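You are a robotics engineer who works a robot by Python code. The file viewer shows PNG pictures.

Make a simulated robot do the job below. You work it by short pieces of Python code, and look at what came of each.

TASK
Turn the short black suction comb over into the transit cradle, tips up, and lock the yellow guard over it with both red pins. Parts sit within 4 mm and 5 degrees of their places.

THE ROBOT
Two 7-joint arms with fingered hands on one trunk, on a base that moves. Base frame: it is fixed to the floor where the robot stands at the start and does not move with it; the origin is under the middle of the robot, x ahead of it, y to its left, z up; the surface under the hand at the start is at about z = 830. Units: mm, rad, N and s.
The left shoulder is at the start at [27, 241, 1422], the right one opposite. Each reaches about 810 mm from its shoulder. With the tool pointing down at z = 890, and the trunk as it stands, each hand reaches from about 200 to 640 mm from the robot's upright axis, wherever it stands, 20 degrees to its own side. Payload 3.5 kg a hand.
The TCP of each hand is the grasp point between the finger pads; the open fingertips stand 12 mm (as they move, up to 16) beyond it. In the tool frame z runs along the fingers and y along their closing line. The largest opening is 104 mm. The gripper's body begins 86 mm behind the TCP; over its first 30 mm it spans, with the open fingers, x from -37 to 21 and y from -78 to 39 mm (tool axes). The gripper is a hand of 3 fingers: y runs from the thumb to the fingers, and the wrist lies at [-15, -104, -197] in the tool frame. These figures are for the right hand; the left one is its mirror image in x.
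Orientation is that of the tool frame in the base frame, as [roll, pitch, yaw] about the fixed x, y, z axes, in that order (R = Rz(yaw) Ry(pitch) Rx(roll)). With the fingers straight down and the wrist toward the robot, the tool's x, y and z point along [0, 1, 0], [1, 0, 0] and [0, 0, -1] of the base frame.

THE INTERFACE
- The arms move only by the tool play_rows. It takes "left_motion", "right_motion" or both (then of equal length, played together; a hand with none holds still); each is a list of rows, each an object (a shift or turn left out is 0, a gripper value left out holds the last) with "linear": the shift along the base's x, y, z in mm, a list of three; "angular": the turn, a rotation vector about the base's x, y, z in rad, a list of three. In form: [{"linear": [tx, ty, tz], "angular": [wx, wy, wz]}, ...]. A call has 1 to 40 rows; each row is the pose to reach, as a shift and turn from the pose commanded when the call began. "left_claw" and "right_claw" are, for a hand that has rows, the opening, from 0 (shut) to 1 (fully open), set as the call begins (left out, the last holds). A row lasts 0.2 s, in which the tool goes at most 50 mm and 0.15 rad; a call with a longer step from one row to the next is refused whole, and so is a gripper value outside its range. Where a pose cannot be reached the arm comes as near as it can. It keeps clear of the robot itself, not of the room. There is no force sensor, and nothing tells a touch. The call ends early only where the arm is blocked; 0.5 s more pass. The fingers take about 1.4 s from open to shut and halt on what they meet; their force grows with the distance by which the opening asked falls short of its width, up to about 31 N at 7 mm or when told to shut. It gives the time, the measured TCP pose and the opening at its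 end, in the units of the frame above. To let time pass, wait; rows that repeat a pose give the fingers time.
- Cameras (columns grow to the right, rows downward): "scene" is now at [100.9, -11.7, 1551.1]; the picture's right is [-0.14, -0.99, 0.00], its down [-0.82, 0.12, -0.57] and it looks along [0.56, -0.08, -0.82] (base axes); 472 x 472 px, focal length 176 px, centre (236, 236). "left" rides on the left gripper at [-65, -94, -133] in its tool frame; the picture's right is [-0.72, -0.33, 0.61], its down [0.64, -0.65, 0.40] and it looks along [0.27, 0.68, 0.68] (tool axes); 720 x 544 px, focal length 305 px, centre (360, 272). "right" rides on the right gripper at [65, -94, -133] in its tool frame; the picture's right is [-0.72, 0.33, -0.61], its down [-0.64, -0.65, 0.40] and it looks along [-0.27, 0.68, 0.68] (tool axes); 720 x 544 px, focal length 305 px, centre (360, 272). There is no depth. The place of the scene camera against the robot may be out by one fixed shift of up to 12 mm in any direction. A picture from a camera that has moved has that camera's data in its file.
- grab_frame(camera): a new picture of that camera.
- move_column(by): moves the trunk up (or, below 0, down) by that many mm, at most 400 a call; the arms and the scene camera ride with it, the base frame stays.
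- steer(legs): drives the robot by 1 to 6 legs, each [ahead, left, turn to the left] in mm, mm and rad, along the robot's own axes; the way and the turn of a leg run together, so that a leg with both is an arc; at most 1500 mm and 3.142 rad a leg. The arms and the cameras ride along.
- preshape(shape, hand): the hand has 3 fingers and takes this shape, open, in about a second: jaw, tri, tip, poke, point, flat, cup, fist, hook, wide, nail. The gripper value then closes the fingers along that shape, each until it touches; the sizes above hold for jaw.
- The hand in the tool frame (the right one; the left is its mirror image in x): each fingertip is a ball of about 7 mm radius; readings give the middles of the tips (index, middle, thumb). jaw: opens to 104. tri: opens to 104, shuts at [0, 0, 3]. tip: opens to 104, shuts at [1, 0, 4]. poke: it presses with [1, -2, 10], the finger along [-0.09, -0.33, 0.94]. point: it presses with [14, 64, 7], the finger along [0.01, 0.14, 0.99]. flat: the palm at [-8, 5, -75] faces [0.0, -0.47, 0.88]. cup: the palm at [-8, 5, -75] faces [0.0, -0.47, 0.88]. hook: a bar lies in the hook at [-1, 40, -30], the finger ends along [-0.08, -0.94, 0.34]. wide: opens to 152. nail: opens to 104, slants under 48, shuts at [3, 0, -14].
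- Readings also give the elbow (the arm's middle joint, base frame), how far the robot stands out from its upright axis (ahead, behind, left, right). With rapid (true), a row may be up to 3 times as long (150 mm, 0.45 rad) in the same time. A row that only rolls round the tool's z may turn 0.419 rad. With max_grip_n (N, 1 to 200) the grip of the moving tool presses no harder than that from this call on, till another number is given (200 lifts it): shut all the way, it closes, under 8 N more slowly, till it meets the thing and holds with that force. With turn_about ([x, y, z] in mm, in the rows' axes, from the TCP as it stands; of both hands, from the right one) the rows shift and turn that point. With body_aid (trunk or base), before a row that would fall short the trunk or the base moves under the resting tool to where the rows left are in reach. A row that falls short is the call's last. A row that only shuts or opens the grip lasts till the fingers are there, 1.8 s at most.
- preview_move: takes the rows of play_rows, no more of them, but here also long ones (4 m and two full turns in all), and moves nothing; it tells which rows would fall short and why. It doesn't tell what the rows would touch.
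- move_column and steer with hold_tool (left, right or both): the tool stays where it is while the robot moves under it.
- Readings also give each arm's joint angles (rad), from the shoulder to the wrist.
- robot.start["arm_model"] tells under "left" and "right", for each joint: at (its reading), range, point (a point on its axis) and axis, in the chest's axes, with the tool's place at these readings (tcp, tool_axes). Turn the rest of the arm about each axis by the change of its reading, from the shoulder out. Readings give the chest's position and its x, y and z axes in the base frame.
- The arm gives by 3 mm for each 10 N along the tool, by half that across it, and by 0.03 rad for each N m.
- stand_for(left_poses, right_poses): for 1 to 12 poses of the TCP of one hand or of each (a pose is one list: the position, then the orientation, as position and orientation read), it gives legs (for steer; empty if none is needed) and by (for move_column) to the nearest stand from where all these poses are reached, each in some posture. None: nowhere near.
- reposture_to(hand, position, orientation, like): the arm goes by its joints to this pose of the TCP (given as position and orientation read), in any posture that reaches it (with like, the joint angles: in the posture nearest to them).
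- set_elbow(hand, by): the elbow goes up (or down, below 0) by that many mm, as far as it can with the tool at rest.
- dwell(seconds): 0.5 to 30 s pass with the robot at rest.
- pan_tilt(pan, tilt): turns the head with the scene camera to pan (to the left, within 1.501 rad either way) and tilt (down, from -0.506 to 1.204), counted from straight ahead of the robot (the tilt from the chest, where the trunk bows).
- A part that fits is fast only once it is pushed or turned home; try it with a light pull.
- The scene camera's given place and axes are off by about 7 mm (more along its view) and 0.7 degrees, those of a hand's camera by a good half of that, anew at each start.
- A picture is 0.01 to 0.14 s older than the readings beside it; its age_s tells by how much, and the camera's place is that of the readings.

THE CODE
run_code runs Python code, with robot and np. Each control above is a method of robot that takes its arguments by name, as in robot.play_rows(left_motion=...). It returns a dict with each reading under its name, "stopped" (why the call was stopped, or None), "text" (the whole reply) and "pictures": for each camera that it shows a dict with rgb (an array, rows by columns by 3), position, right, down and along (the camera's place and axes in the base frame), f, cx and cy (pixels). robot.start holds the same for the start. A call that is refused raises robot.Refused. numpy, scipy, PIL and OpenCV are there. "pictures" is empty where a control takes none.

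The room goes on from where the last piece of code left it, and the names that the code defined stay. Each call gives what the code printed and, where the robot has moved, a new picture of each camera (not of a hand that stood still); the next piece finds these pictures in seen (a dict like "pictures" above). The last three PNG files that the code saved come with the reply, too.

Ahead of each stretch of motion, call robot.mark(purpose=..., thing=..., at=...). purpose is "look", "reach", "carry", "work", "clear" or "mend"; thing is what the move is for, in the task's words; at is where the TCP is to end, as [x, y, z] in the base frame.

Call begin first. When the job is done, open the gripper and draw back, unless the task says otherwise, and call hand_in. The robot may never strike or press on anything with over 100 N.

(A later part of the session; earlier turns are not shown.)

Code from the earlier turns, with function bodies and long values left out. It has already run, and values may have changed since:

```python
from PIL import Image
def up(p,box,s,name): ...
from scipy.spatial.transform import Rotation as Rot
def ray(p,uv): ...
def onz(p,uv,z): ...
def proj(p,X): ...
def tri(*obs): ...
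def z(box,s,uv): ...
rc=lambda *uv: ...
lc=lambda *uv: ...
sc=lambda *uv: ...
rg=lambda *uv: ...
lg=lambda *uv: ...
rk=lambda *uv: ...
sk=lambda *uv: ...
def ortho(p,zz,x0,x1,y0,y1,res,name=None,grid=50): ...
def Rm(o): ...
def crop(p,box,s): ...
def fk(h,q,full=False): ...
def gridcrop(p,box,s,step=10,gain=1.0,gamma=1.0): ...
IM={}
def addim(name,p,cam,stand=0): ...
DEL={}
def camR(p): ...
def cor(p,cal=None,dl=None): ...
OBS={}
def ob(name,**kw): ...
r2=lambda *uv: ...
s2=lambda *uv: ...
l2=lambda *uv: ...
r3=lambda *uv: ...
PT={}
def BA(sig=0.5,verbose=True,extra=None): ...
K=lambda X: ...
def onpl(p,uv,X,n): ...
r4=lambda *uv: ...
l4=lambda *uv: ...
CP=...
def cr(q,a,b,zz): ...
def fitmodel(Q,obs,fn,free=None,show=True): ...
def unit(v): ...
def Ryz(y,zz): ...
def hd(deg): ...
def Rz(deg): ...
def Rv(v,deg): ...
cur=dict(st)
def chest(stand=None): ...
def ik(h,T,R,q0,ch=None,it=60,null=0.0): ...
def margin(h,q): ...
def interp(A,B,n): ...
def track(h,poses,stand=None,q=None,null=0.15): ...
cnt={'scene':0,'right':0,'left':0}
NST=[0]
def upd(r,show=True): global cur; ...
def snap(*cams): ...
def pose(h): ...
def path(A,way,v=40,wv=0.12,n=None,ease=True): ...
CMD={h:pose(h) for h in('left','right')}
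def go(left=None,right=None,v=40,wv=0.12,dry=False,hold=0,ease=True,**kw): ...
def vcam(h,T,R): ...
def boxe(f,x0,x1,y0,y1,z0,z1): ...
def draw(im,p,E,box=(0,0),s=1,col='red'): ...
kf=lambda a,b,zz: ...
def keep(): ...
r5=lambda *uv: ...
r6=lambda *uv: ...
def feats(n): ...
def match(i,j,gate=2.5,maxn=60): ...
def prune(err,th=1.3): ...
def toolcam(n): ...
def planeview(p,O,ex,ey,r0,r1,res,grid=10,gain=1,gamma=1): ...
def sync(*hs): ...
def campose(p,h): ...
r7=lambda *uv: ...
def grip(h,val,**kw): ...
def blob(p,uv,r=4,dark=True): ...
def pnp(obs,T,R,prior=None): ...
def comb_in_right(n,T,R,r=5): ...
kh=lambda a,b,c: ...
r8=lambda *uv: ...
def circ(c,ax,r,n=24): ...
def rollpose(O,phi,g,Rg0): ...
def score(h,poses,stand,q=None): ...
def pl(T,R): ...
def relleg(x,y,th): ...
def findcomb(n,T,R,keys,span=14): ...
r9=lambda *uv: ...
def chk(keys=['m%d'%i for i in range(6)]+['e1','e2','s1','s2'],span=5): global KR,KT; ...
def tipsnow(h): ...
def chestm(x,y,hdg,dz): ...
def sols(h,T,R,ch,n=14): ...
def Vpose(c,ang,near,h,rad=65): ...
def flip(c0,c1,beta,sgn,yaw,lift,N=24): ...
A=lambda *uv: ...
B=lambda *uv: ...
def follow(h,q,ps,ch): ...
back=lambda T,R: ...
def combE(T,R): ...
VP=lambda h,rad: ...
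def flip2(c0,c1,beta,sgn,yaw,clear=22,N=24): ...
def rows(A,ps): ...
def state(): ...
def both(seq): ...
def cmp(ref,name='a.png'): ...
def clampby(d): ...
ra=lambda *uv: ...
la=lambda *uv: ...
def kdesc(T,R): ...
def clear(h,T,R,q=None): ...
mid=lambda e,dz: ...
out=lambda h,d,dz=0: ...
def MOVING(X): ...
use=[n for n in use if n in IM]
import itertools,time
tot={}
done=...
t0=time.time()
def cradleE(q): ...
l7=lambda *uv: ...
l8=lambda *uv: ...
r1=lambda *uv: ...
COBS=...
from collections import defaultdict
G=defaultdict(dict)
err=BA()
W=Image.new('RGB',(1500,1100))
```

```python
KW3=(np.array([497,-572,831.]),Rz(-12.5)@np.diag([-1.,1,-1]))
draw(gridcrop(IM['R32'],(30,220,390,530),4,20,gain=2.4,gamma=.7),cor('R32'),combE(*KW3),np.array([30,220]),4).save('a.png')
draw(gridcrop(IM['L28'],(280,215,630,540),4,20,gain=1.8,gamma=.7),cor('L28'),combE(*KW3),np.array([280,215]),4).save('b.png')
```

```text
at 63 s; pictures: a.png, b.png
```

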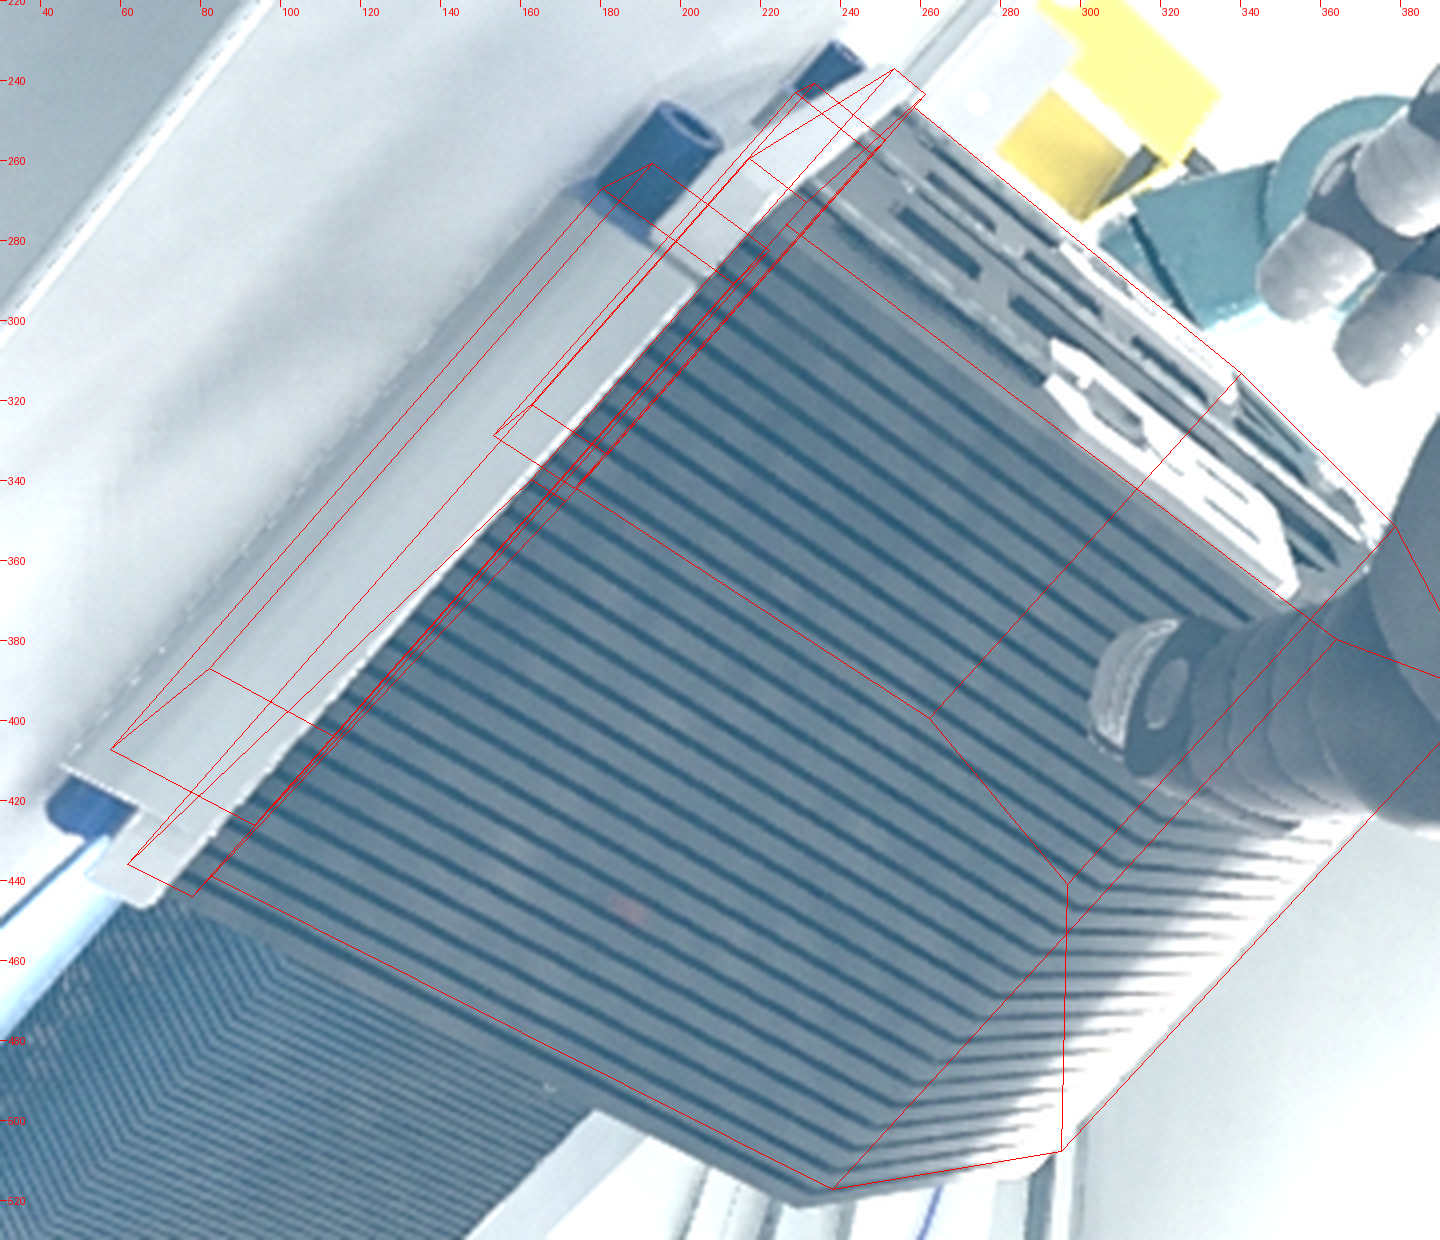

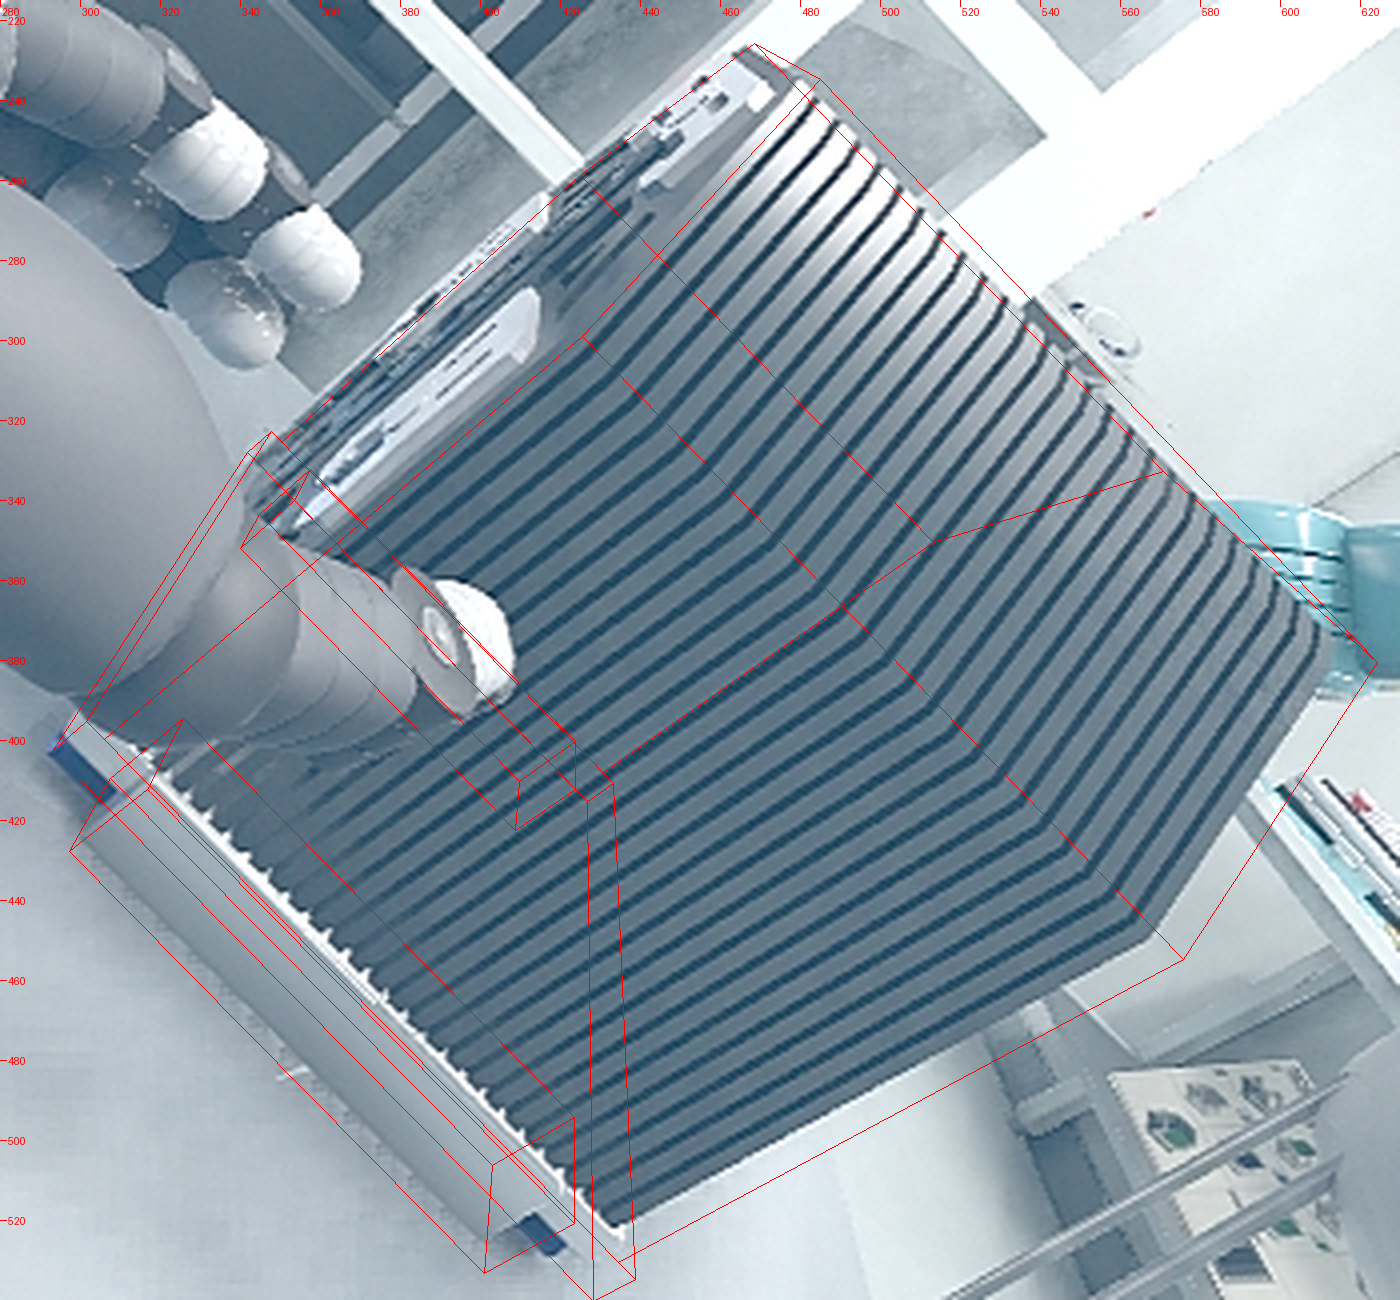

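```python
ra=lambda *uv:z((30,220),4,uv);la=lambda *uv:z((280,215),4,uv)
KP=dict(x=497,y=-572,z=831,yaw=-12.5,rx=0,ry=0,ub=64.5,wb=62.5,us=60.5,ws=62.5,um=50,wm=63.5,z1=11,z2=20,zsh=123.3,zt=170,wt=35)
def kp(q,a,b,c):  # a forward, b left, c up from the head's face (tips up)
    return np.array([q['x'],q['y'],q['z']])+Rz(q['yaw'])@Rot.from_euler('xy',[q['rx'],q['ry']],degrees=True).as_matrix()@np.array([a,b,c])
KO=[('R32',ra(62,767),'um,-wm,0'),('R32',ra(568,190),'-um,-wm,0'),('R32',ra(85,875),'ub,-wb,z1'),('R32',ra(146,911),'ub,-wb,z2'),('R32',ra(717,163),'-ub,-wb,z1'),('R32',ra(775,203),'-ub,-wb,z2'),('R32',ra(703,288),'-um,-wm,z2'),('R32',ra(800,1208),'us,-ws,zsh'),('R32',ra(893,68),'-ub,wb,z1'),('R32',ra(918,92),'-ub,wb,z2'),
('L28',la(1150,940),'-us,ws,zsh'),('L28',la(621,1228),'-us,ws,z2'),('L28',la(160,778),'um,wm,z2'),('L28',la(88,835),'um,wm,0'),('L28',la(572,340),'us,ws,zsh'),('L28',la(632,1250),'-ub,wb,z2'),('L28',la(88,714),'ub,wb,z2')]
fitmodel(KP,KO,kp,['x','y','z','yaw','us','zsh'])
cS=np.array([KP['x'],KP['y'],926.]);ANG2=KP['yaw']+134.2
V2=lambda h,c,rad,ang=None:Vpose(c,(ANG2 if ang is None else ang)+(0 if h=='left' else 180),True,h,rad)
cC=np.array([CP['cx'],CP['cy'],942.]);ANGC=CP['yaw']+134.2
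def chestm(x,y,hdg,dz):
    p=np.interp(dz,[-179,-69,0],[.0983,.0398,.0185]);D=Rz(hdg)
    return np.array([x,y,0])+D@np.array([np.interp(dz,[-179,-69,0],[34,16.5,4]),0,0])+[0,0,1422.5+dz],D@Rot.from_euler('y',p).as_matrix()
for stand,c,ang in(((35,-560,12,-179),cS,ANG2),((35,-560,18,-179),cS,ANG2),((120,-90,10,-179),cC,ANGC),((115,-110,16,-179),cC,ANGC),((115,-110,16,-179),cC+[0,0,75],ANGC)):
    ch=chestm(*stand)
    for h,q in(('left',[0,0.4,0,1.7,1.5,-.6,0]),('right',[0.9,0.4,-1.5,1,0.2,1.2,2.3])):
        q,e,pts=ik(h,*V2(h,c,45,ang),q,ch,it=60,null=0.2);print(stand,h,np.round(q,2).tolist(),'e %.1f'%e,pts[3],pts[5])
```

```text
{'x': 495.4, 'y': -577.5, 'z': 829.1, 'yaw': -11.8, 'rx': 0.0, 'ry': 0.0, 'ub': 64.5, 'wb': 62.5, 'us': 60.7, 'ws': 62.5, 'um': 50.0, 'wm': 63.5, 'z1': 11.0, 'z2': 20.0, 'zsh': 122.2, 'zt': 170.0, 'wt': 35.0}
rms 1.74 [('R32', 'ub,-wb,z1', np.float64(3.0)), ('L28', 'um,wm,0', np.float64(2.7)), ('R32', 'us,-ws,zsh', np.float64(2.6)), ('R32', 'ub,-wb,z2', np.float64(2.3)), ('R32', '-ub,wb,z1', np.float64(2.3)), ('L28', '-us,ws,z2', np.float64(2.2))]
(35, -560, 12, -179) left [-0.06, 0.02, -0.57, 1.71, 1.24, 0.0, 0.26] e 0.0 [  17.5 -329.   939.6] [ 277.3 -429.   910.9]
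(35, -560, 12, -179) right [0.96, 0.8, -1.58, 1.13, 0.23, 1.04, 2.33] e 0.0 [ 349.  -940.5 1091. ] [ 537.1 -838.   910.8]
(35, -560, 18, -179) left [0.02, 0.0, -0.67, 1.63, 1.25, -0.01, 0.27] e 0.0 [  16.5 -331.6  939.1] [ 277.3 -429.   910.9]
(35, -560, 18, -179) right [0.86, 0.96, -1.51, 1.24, 0.28, 1.01, 2.26] e 0.0 [ 362.3 -948.  1099.7] [ 537.1 -838.   910.8]
(120, -90, 10, -179) left [-0.03, 0.09, -0.5, 1.78, 1.08, -0.12, 0.51] e 0.0 [117.  165.9 939. ] [381.7  75.9 926.9]
(120, -90, 10, -179) right [0.99, 0.79, -1.59, 1.24, 0.28, 0.89, 2.3] e 0.0 [ 426.2 -478.2 1095.7] [ 609.9 -351.5  926.8]
(115, -110, 16, -179) left [0.09, 0.13, -0.6, 1.7, 1.2, -0.12, 0.47] e 0.0 [116.1 162.9 940.1] [381.7  75.9 926.9]
(115, -110, 16, -179) right [0.91, 0.9, -1.52, 1.33, 0.34, 0.83, 2.23] e 0.0 [ 441.1 -494.  1098.7] [ 609.9 -351.5  926.8]
(115, -110, 16, -179) left [0.08, 0.06, -0.52, 1.95, 0.55, -0.37, 1.1] e 0.0 [117.7 144.3 939.1] [ 381.7   75.9 1001.9]
(115, -110, 16, -179) right [1.07, 1.05, -1.57, 1.59, 0.37, 0.7, 2.3] e 0.0 [ 440.7 -523.9 1143.1] [ 609.9 -351.5 1001.8]
at 63 s; pictures: none, as the robot has not moved
```

```python
STB=(40,-570,8);sync()
x0,y0,h0=cur['robot x, y, heading'];dH=STB[2]-np.degrees(h0)
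RRn=Rz(-dH)@V2('right',cS,0)[1];RLn=Rz(-dH)@V2('left',cS,0)[1]
TR,RR=CMD['right'];TL,RL=CMD['left'];ax=hd(56)
wayR=[(TR+[-8,-14,55],Rv(ax,18)@RR),(np.array([420,-672,1050.]),Rv(ax,70)@RR),(np.array([455,-700,1085.]),Rv(ax,130)@RR),(np.array([475,-712,1090.]),RRn)]
print(np.degrees(Rot.from_matrix(Rv(ax,180)@RR@RRn.T).magnitude()))
wayL=[(TL+[0,14,70],Rz(6)@RL),(np.array([545,-470,1045.]),Rz(28)@RL),(np.array([515,-460,1060.]),RLn)]
r=go(left=wayL,right=wayR,dry=True,wv=0.135,v=40)
if 'every row' in r['text']:
    robot.mark(purpose='reach',thing='short black suction comb',at=[float(x) for x in V2('right',cS,62)[0]])
    go(left=wayL,right=wayR,wv=0.135,v=40,left_claw=0.37,right_claw=0.37);print(cur['left_elbow'],cur['right_elbow'])
    if not cur.get('stopped'):
        NST[0]=4;r=robot.steer(legs=[relleg(*STB)]);upd(r);print(cur['robot x, y, heading'],cur['left_elbow'],cur['right_elbow'])
```

```text
1.5501248492867685
25 rows: every row is in reach
left fingertips at the last pose, as now bent (base frame): [[546.0, -469.0, 1066.0], [547.0, -469.0, 1049.0], [482.0, -456.0, 1059.0]]
right fingertips at the last pose, as now bent (base frame): [[507.0, -714.0, 1096.0], [507.0, -714.0, 1079.0], [443.0, -703.0, 1090.0]]
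t 68.5 stopped None []
  left [515.1, -458.6, 1060.3] [-1.944, 1.565, 2.593] w 56.0 q [-0.489, 0.3, 0.623, 2.267, 1.855, -0.791, 0.403]
  right [475.5, -713.2, 1090.1] [-0.648, -1.564, -1.105] w 55.8 q [1.349, 0.597, -1.677, 1.644, 0.513, 0.356, 2.307]
  left off [0.1 1.4 0.3] mrad [3.  4.9 2.5]
  right off [ 0.5 -1.2  0.1] mrad [ 6.1  3.1 -4.3]
[181.5, -161.0, 993.6] [88.5, -990.6, 1155.8]
t 71.0 stopped None []
  left [350.1, -232.8, 1061.1] [-1.71, 1.565, -2.714] w 56.0 q [-0.489, 0.302, 0.623, 2.265, 1.855, -0.791, 0.403]
  right [491.8, -445.3, 1090.2] [-0.428, -1.564, -0.581] w 55.8 q [1.349, 0.597, -1.677, 1.644, 0.511, 0.358, 2.307]
[36.8, -570.0, 0.143] [-92.3, -241.4, 993.2] [398.0, -913.3, 1155.7]
at 71 s; pictures: scene, right, left
```

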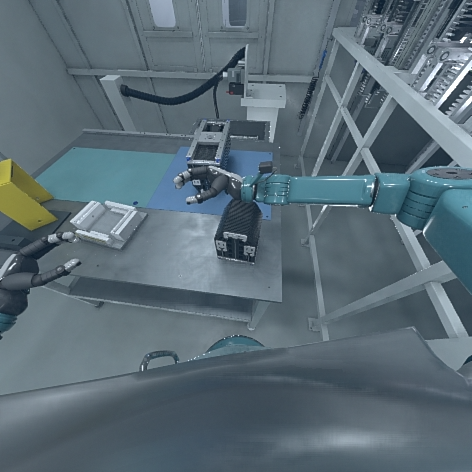

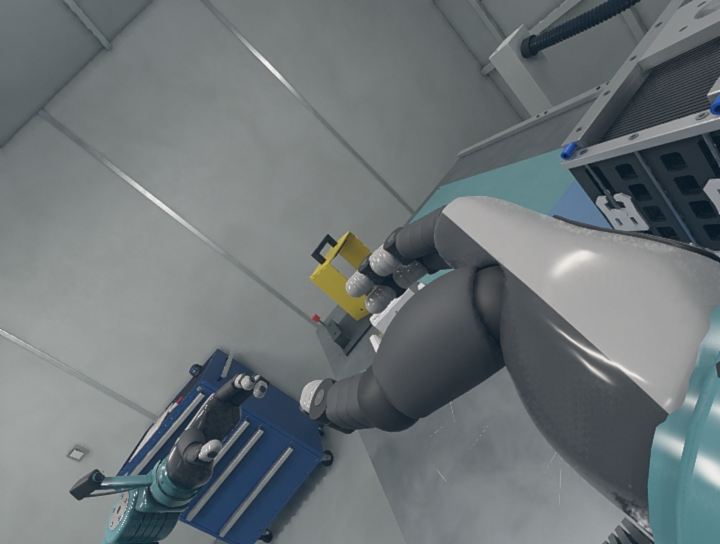

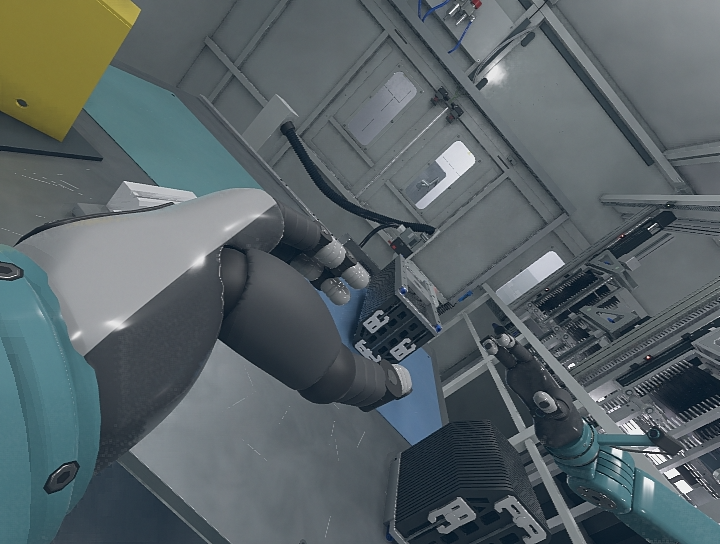

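```python
keep();sync()
wayR=[(V2('right',cS,60)[0]+[0,0,160],V2('right',cS,0)[1]),(V2('right',cS,122)[0]+[0,0,110],V2('right',cS,0)[1]),(V2('right',cS,118)[0]+[0,0,25],V2('right',cS,0)[1]),V2('right',cS,86)]
wayL=[(V2('left',cS,190)[0]+[0,0,45],V2('left',cS,0)[1]),(V2('left',cS,125)[0]+[0,0,6],V2('left',cS,0)[1]),V2('left',cS,86)]
r=go(left=wayL+[V2('left',cS,42),V2('left',cS+[0,0,95],42)],right=wayR+[V2('right',cS,42),V2('right',cS+[0,0,95],42)],dry=True,v=36)
if 'every row' in r['text']:
    go(left=wayL,right=wayR,v=36);print(cur['left_elbow'],cur['right_elbow'])
```

```text
17 rows: every row is in reach
left fingertips at the last pose, as now bent (base frame): [[504.0, -527.0, 1026.0], [504.0, -527.0, 1009.0], [444.0, -564.0, 1020.0]]
right fingertips at the last pose, as now bent (base frame): [[545.0, -591.0, 1028.0], [545.0, -591.0, 1011.0], [486.0, -630.0, 1021.0]]
t 74.2 stopped None []
  left [449.1, -503.7, 925.4] [-1.775, 1.567, -2.779] w 56.0 q [-0.243, 0.04, -0.351, 1.874, 1.667, -0.157, -0.178]
  right [540.2, -649.2, 926.2] [1.504, -1.565, -2.508] w 55.8 q [1.122, 0.656, -1.859, 0.899, 0.401, 1.203, 2.311]
  left off [-0.2  1.2 -0.6] mrad [-1.3  3.6  1.1]
  right off [-1.2  0.9  0.2] mrad [ 3.4 -4.7  1.1]
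[-16.0, -333.3, 946.2] [360.8, -933.7, 1101.4]
at 74 s; pictures: scene, right, left
```

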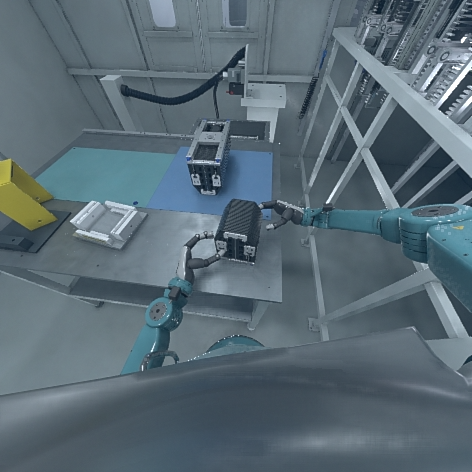

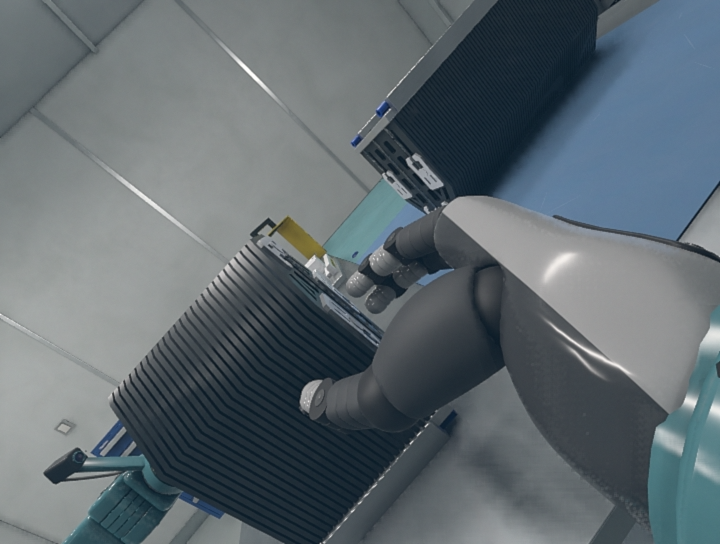

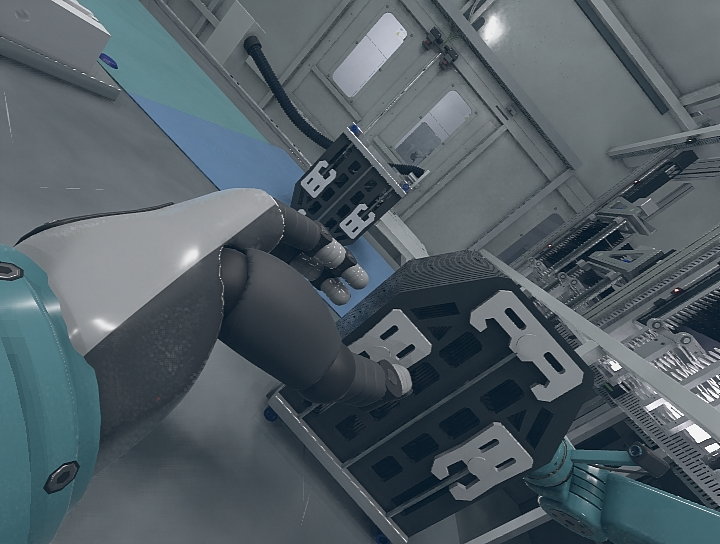

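```python
print(keep());nR='R%d'%cnt['right'];nL='L%d'%cnt['left'];nS='S%d'%cnt['scene']
def KPose(q): return kp(q,0,0,0),np.stack([kp(q,-1,0,0)-kp(q,0,0,0),kp(q,0,1,0)-kp(q,0,0,0),kp(q,0,0,-1)-kp(q,0,0,0)],1)
draw(gridcrop(IM[nR],(100,220,470,544),3.9,20,gain=2.2,gamma=.7),cor(nR),combE(*KPose(KP)),np.array([100,220]),3.9).save('a.png')
draw(gridcrop(IM[nL],(255,240,605,544),4.2,20,gain=1.8,gamma=.7),cor(nL),combE(*KPose(KP)),np.array([255,240]),4.2).save('b.png')
draw(gridcrop(IM[nS],(195,190,285,275),12,10,gain=1.4,gamma=.7),cor(nS),combE(*KPose(KP)),np.array([195,190]),12).save('c.png')
```

```text
['S24', 'R34', 'L30']
at 74 s; pictures: a.png, b.png, c.png
```

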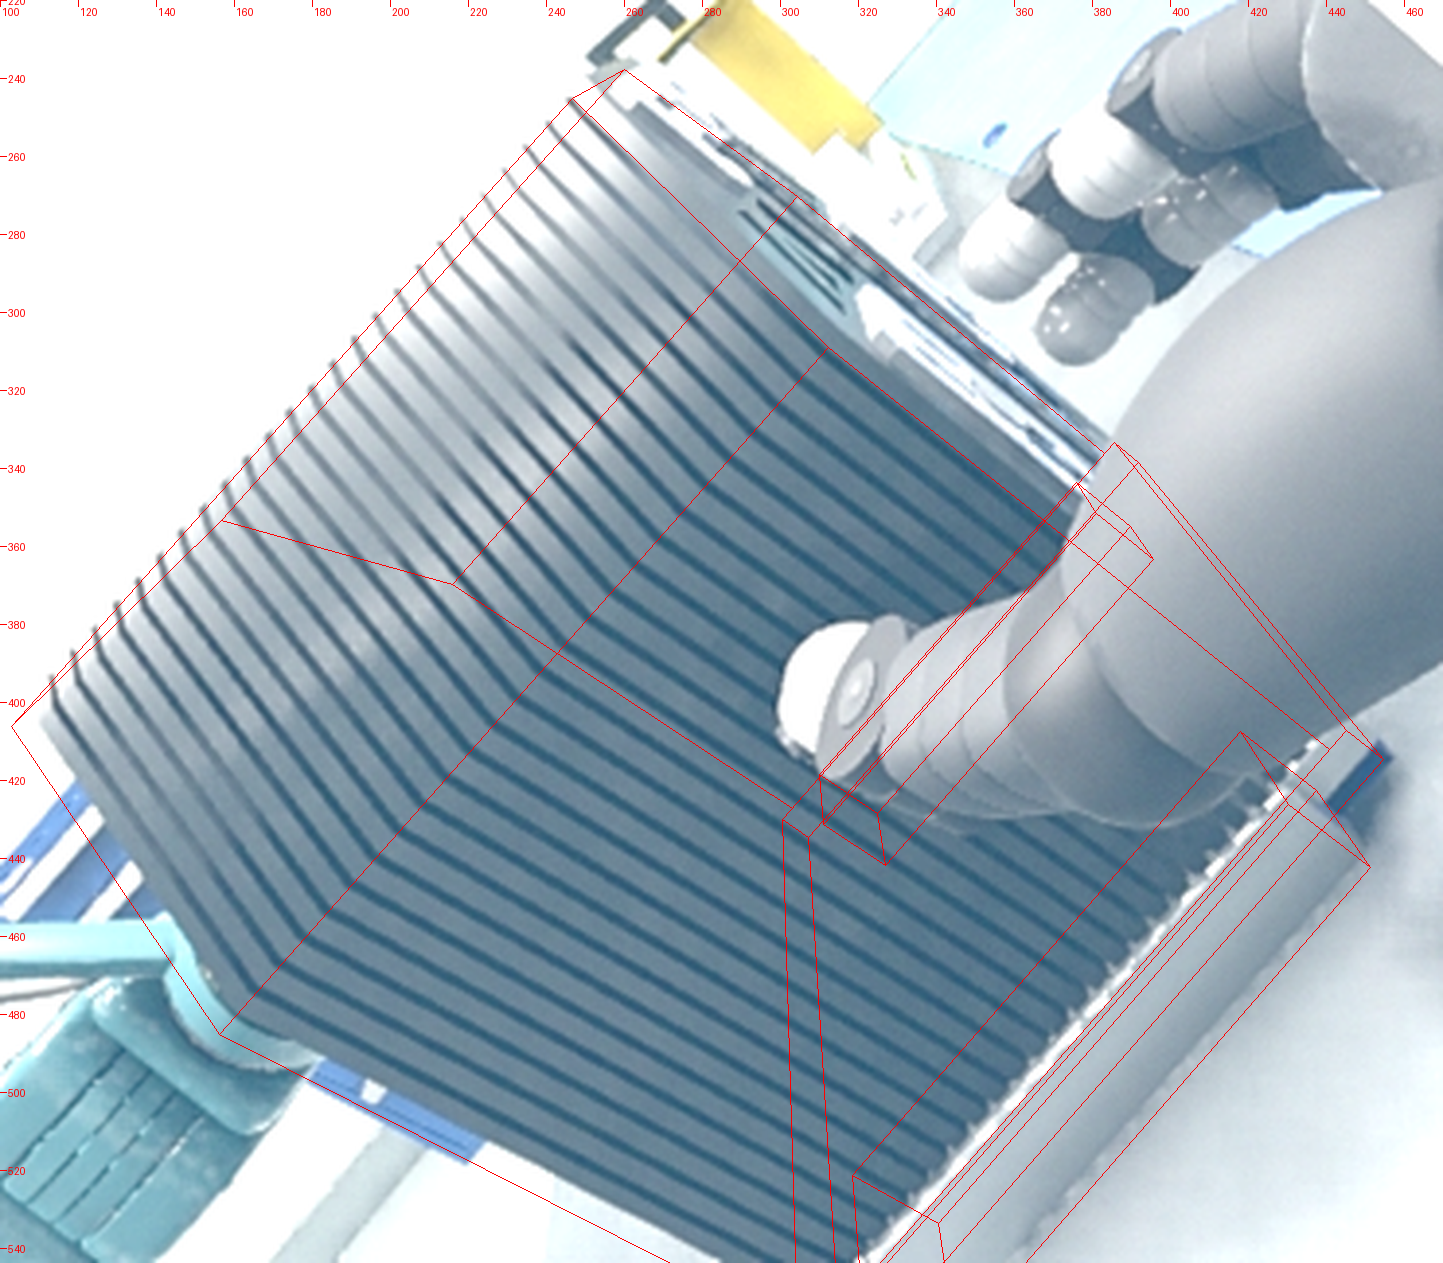

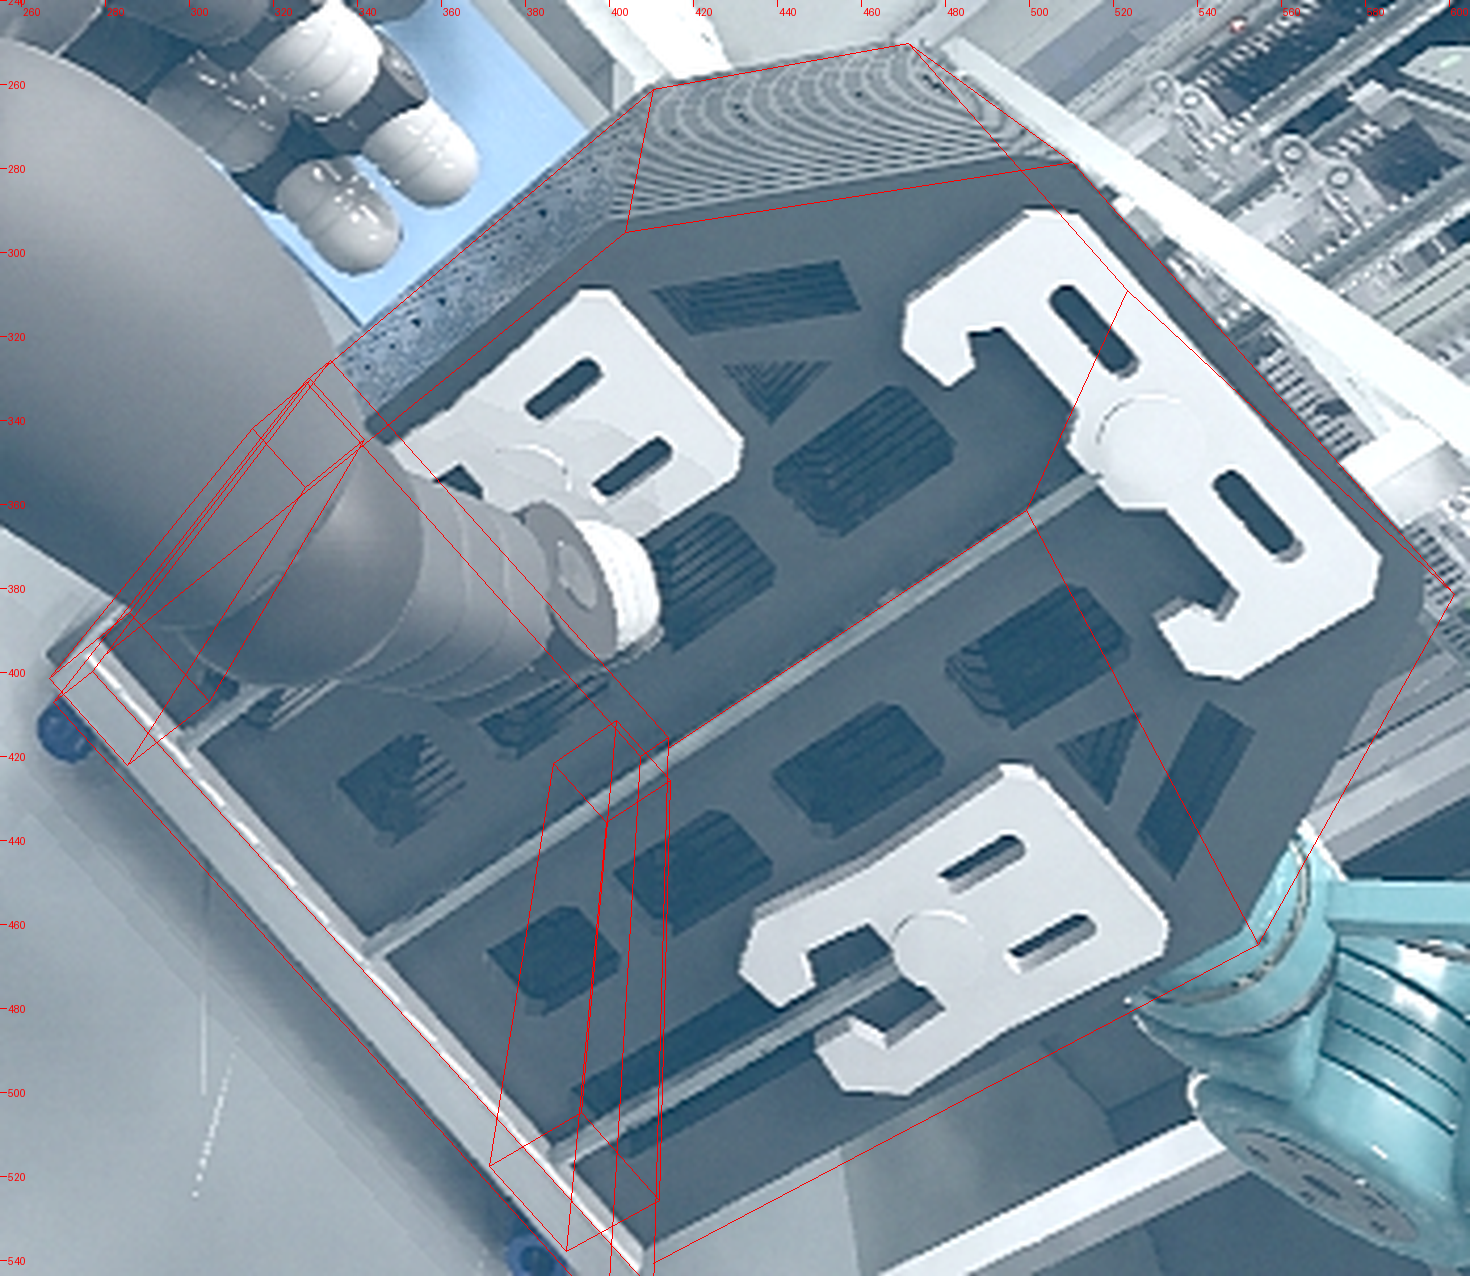

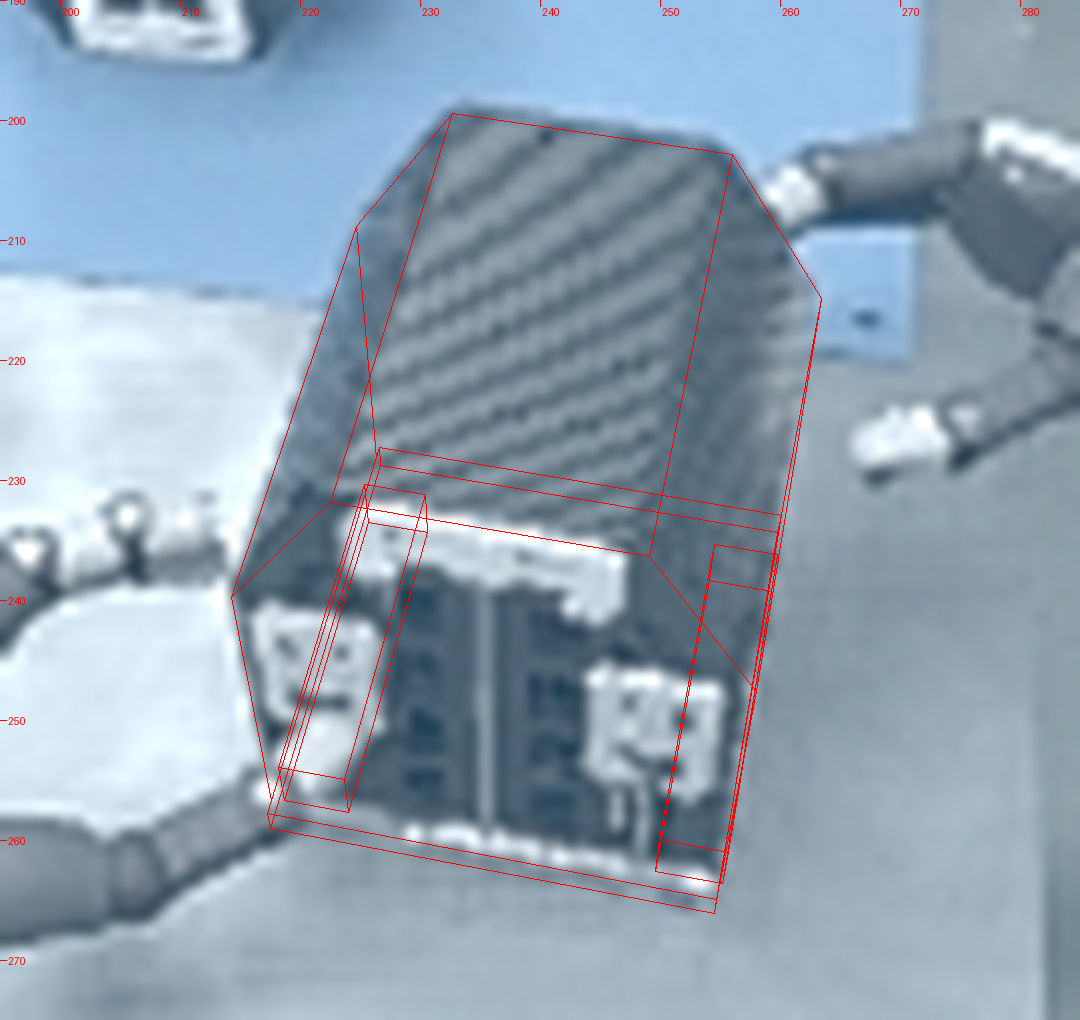

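```python
rb=lambda *uv:z((100,220),3.9,uv);lb=lambda *uv:z((255,240),4.2,uv)
KP.update(up=63,b1=20,h1=160,b2=48,b3=35,h2=105,h3=156,b4=17,h4=32,h5=56,h6=80,h7=104)
FACE=[(lb(1093,330),'-up,b1,h1'),(lb(1258,515),'-up,-b1,h1'),(lb(563,388),'-up,b2,h2'),(lb(632,466),'-up,b3,h2'),(lb(1053,942),'-up,-b2,h2'),(lb(983,861),'-up,-b3,h2'),(lb(1152,440),'-up,0,h3'),
(lb(400,785),'-us,b4,h4'),(lb(552,958),'-us,-b4,h4'),(lb(692,870),'-us,-b4,h5'),(lb(857,768),'-us,-b4,h6'),(lb(1036,655),'-us,-b4,h7'),(lb(864,459),'-us,b4,h7')]
KO2=[('L30',uv,e) for uv,e in FACE]+[('L30',lb(610,217),'-us,ws,zsh'),('L30',lb(1240,935),'-us,-ws,zsh'),('L30',lb(645,1245),'-us,-ws,z2'),('L30',lb(645,88),'us,ws,zsh'),('L30',lb(374,958),'-us,0,z2'),
('R34',rb(237,1012),'-us,-ws,zsh'),('R34',rb(836,343),'us,-ws,zsh'),('R34',rb(1290,775),'um,-wm,z2')]
fitmodel(KP,KO+KO2,kp,['x','y','z','yaw','us','zsh','ws','ub','wb','wm','um','up','b1','h1','b2','b3','h2','h3','b4','h4','h5','h6','h7','z2'])
draw(gridcrop(IM[nL],(255,240,605,544),4.2,20,gain=1.8,gamma=.7),cor(nL),combE(*KPose(KP)),np.array([255,240]),4.2).save('b.png')
```

```text
{'x': 497.1, 'y': -576.1, 'z': 828.7, 'yaw': -11.9, 'rx': 0.0, 'ry': 0.0, 'ub': 64.5, 'wb': 61.9, 'us': 60.0, 'ws': 62.7, 'um': 50.5, 'wm': 62.8, 'z1': 11.0, 'z2': 20.0, 'zsh': 123.0, 'zt': 170.0, 'wt': 35.0, 'up': 62.6, 'b1': 15.3, 'h1': 159.3, 'b2': 49.8, 'b3': 35.6, 'h2': 103.2, 'h3': 155.9, 'b4': 17.1, 'h4': 41.7, 'h5': 68.5, 'h6': 97.6, 'h7': 126.8}
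rms 1.86 [('L28', 'um,wm,0', np.float64(5.3)), ('L28', '-us,ws,z2', np.float64(4.9)), ('L28', 'um,wm,z2', np.float64(4.2)), ('L30', '-us,0,z2', np.float64(3.7)), ('R32', '-ub,wb,z1', np.float64(3.0)), ('R34', 'um,-wm,z2', np.float64(2.8))]
at 74 s; pictures: b.png
```

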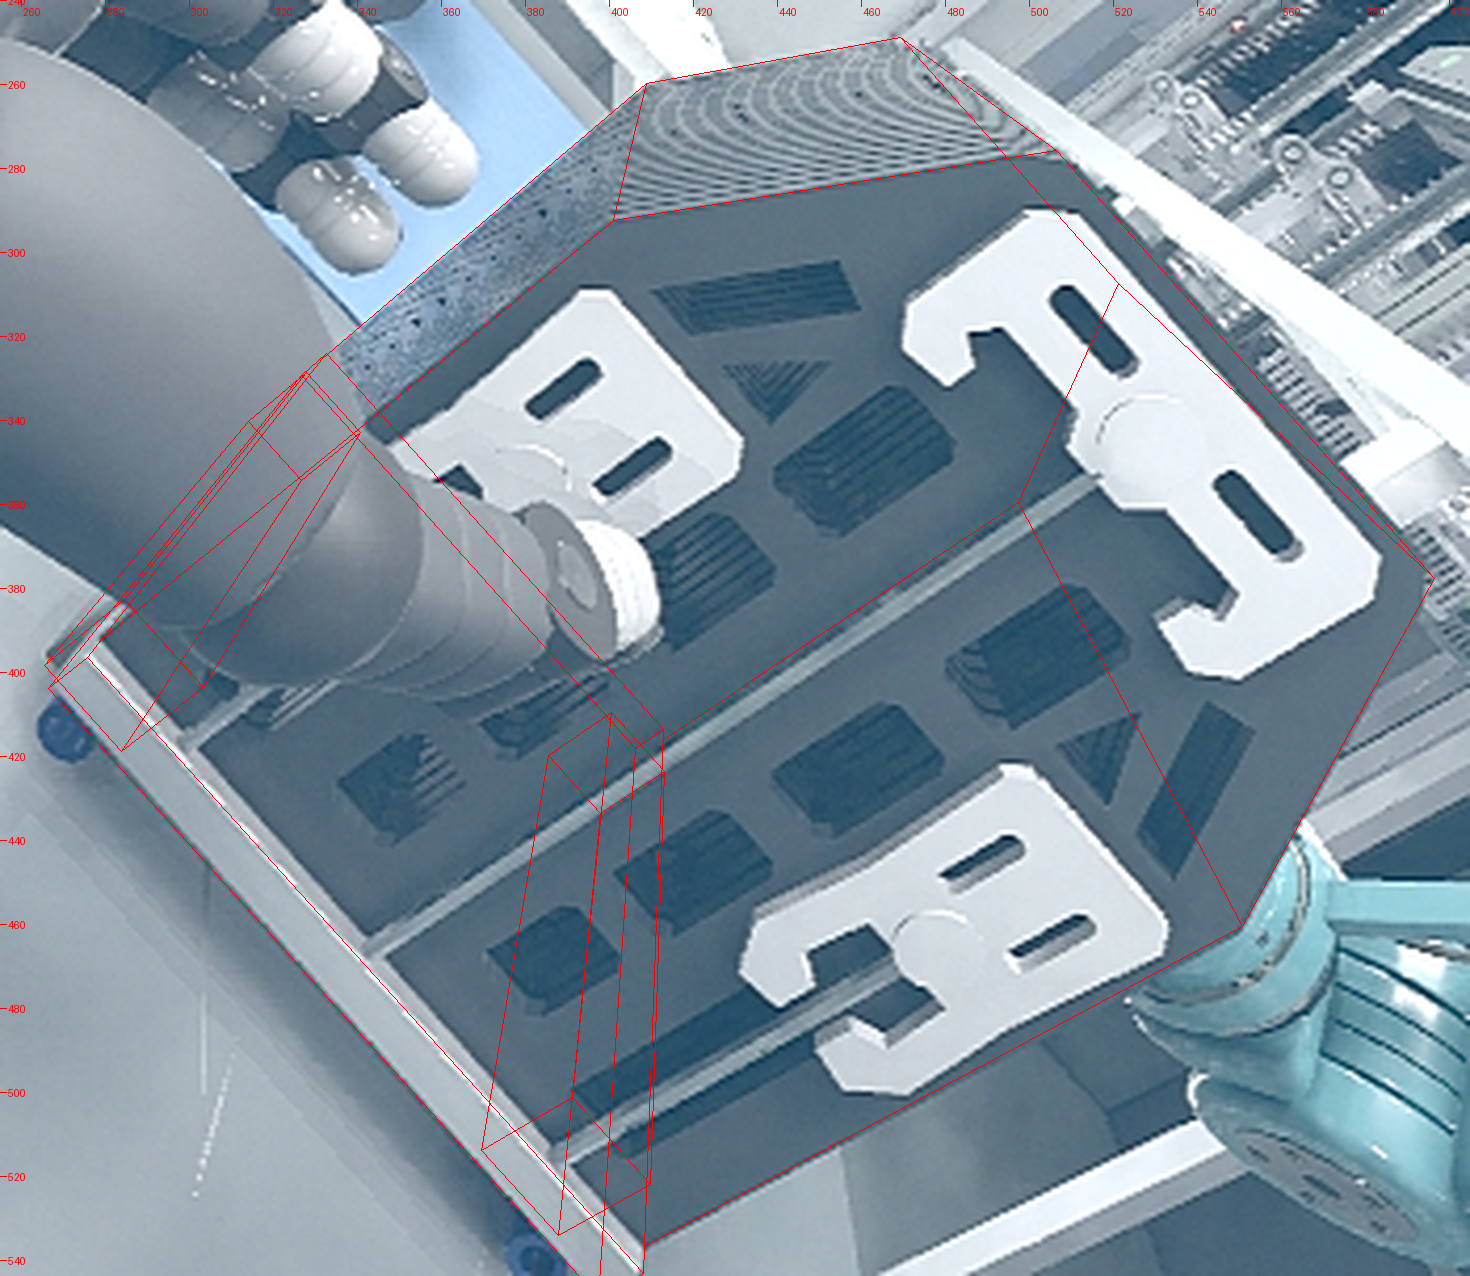

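```python
cS=np.array([KP['x'],KP['y'],924.]);ANG2=KP['yaw']+133.8
sync()
go(left=[V2('left',cS,70),V2('left',cS,59)],right=[V2('right',cS,70),V2('right',cS,59)],v=7)
go(left=[V2('left',cS,45)],right=[V2('right',cS,45)],v=5,left_claw=0.335,right_claw=0.335)
state();ref={h:snap(h)[0] for h in('left','right')}
HOLD={h:(CMD[h][0]-cS,CMD[h][1]) for h in('left','right')}
give=np.linalg.norm(pose('left')[0]-pose('right')[0])-90
if 22<give<36 and not cur.get('stopped'):
    robot.mark(purpose='carry',thing='short black suction comb',at=[float(x) for x in V2('left',cC,60,ANGC)[0]])
    go(**both([(cS+[0,0,32],np.eye(3))]),v=9)
    state();cmp(ref)
```

```text
t 75.9 stopped None []
  left [463.4, -521.9, 924.2] [1.219, 1.566, 0.208] w 58.9 q [-0.194, -0.016, -0.367, 1.81, 1.663, -0.159, -0.215]
  right [530.6, -629.9, 925.8] [-2.071, -1.56, 1.057] w 57.5 q [1.119, 0.672, -1.85, 1.005, 0.407, 1.1, 2.281]
  left off [-2.5  4.1  0.2] mrad [ 1.  -4.7  2.3]
  right off [ 2.2 -3.8  1.8] mrad [-9.4  5.3 -0.7]
t 77.3 stopped None []
  left [467.8, -524.3, 922.3] [2.437, 1.567, 1.428] w 59.4 q [-0.166, 0.012, -0.403, 1.792, 1.716, -0.112, -0.241]
  right [532.2, -628.5, 925.1] [-2.514, -1.553, 1.491] w 57.9 q [1.121, 0.679, -1.847, 1.021, 0.407, 1.08, 2.276]
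  left off [-5.5 13.6 -1.7] mrad [ 3.8 -0.5  4.3]
  right off [ 11.2 -14.3   1.1] mrad [-17.7   1.3  -9.7]
left give in tool [  1.7   2.5 -14.4] tips [[-5.7, 34.6, 4.3], [11.4, 36.7, 2.9], [-1.1, -40.2, 2.7]] w 59.4
right give in tool [  0.9   2.2 -18. ] tips [[5.2, 34.5, 4.2], [-11.2, 35.9, 2.5], [-0.8, -37.8, 3.5]] w 57.9
TCP distance 122.5, commanded 90.0
['L31']
['R35']
t 78.9 stopped None []
  left [470.6, -527.0, 947.2] [3.092, 1.549, 2.082] w 62.2 q [0.026, 0.311, -0.733, 1.901, 2.026, 0.286, -0.295]
  right [532.2, -627.5, 951.6] [-2.631, -1.544, 1.603] w 61.5 q [1.185, 0.759, -1.847, 1.18, 0.393, 0.988, 2.295]
  left off [-2.7 10.9 -8.8] mrad [19.  10.6  3.3]
  right off [ 11.2 -13.3  -4.4] mrad [-26.8  -1.1 -14.7]
left give in tool [  9.    3.5 -10.5] tips [[-4.7, 36.3, 3.7], [12.5, 38.1, 3.9], [7.9, -41.1, 2.0]] w 62.2
right give in tool [ -4.8   2.8 -17. ] tips [[4.9, 36.0, 4.9], [-11.3, 39.0, 4.3], [-9.8, -39.2, 2.7]] w 61.5
TCP distance 118.0, commanded 90.0
['L32']
['R36']
at 79 s; pictures: scene, right, left, a.png
```

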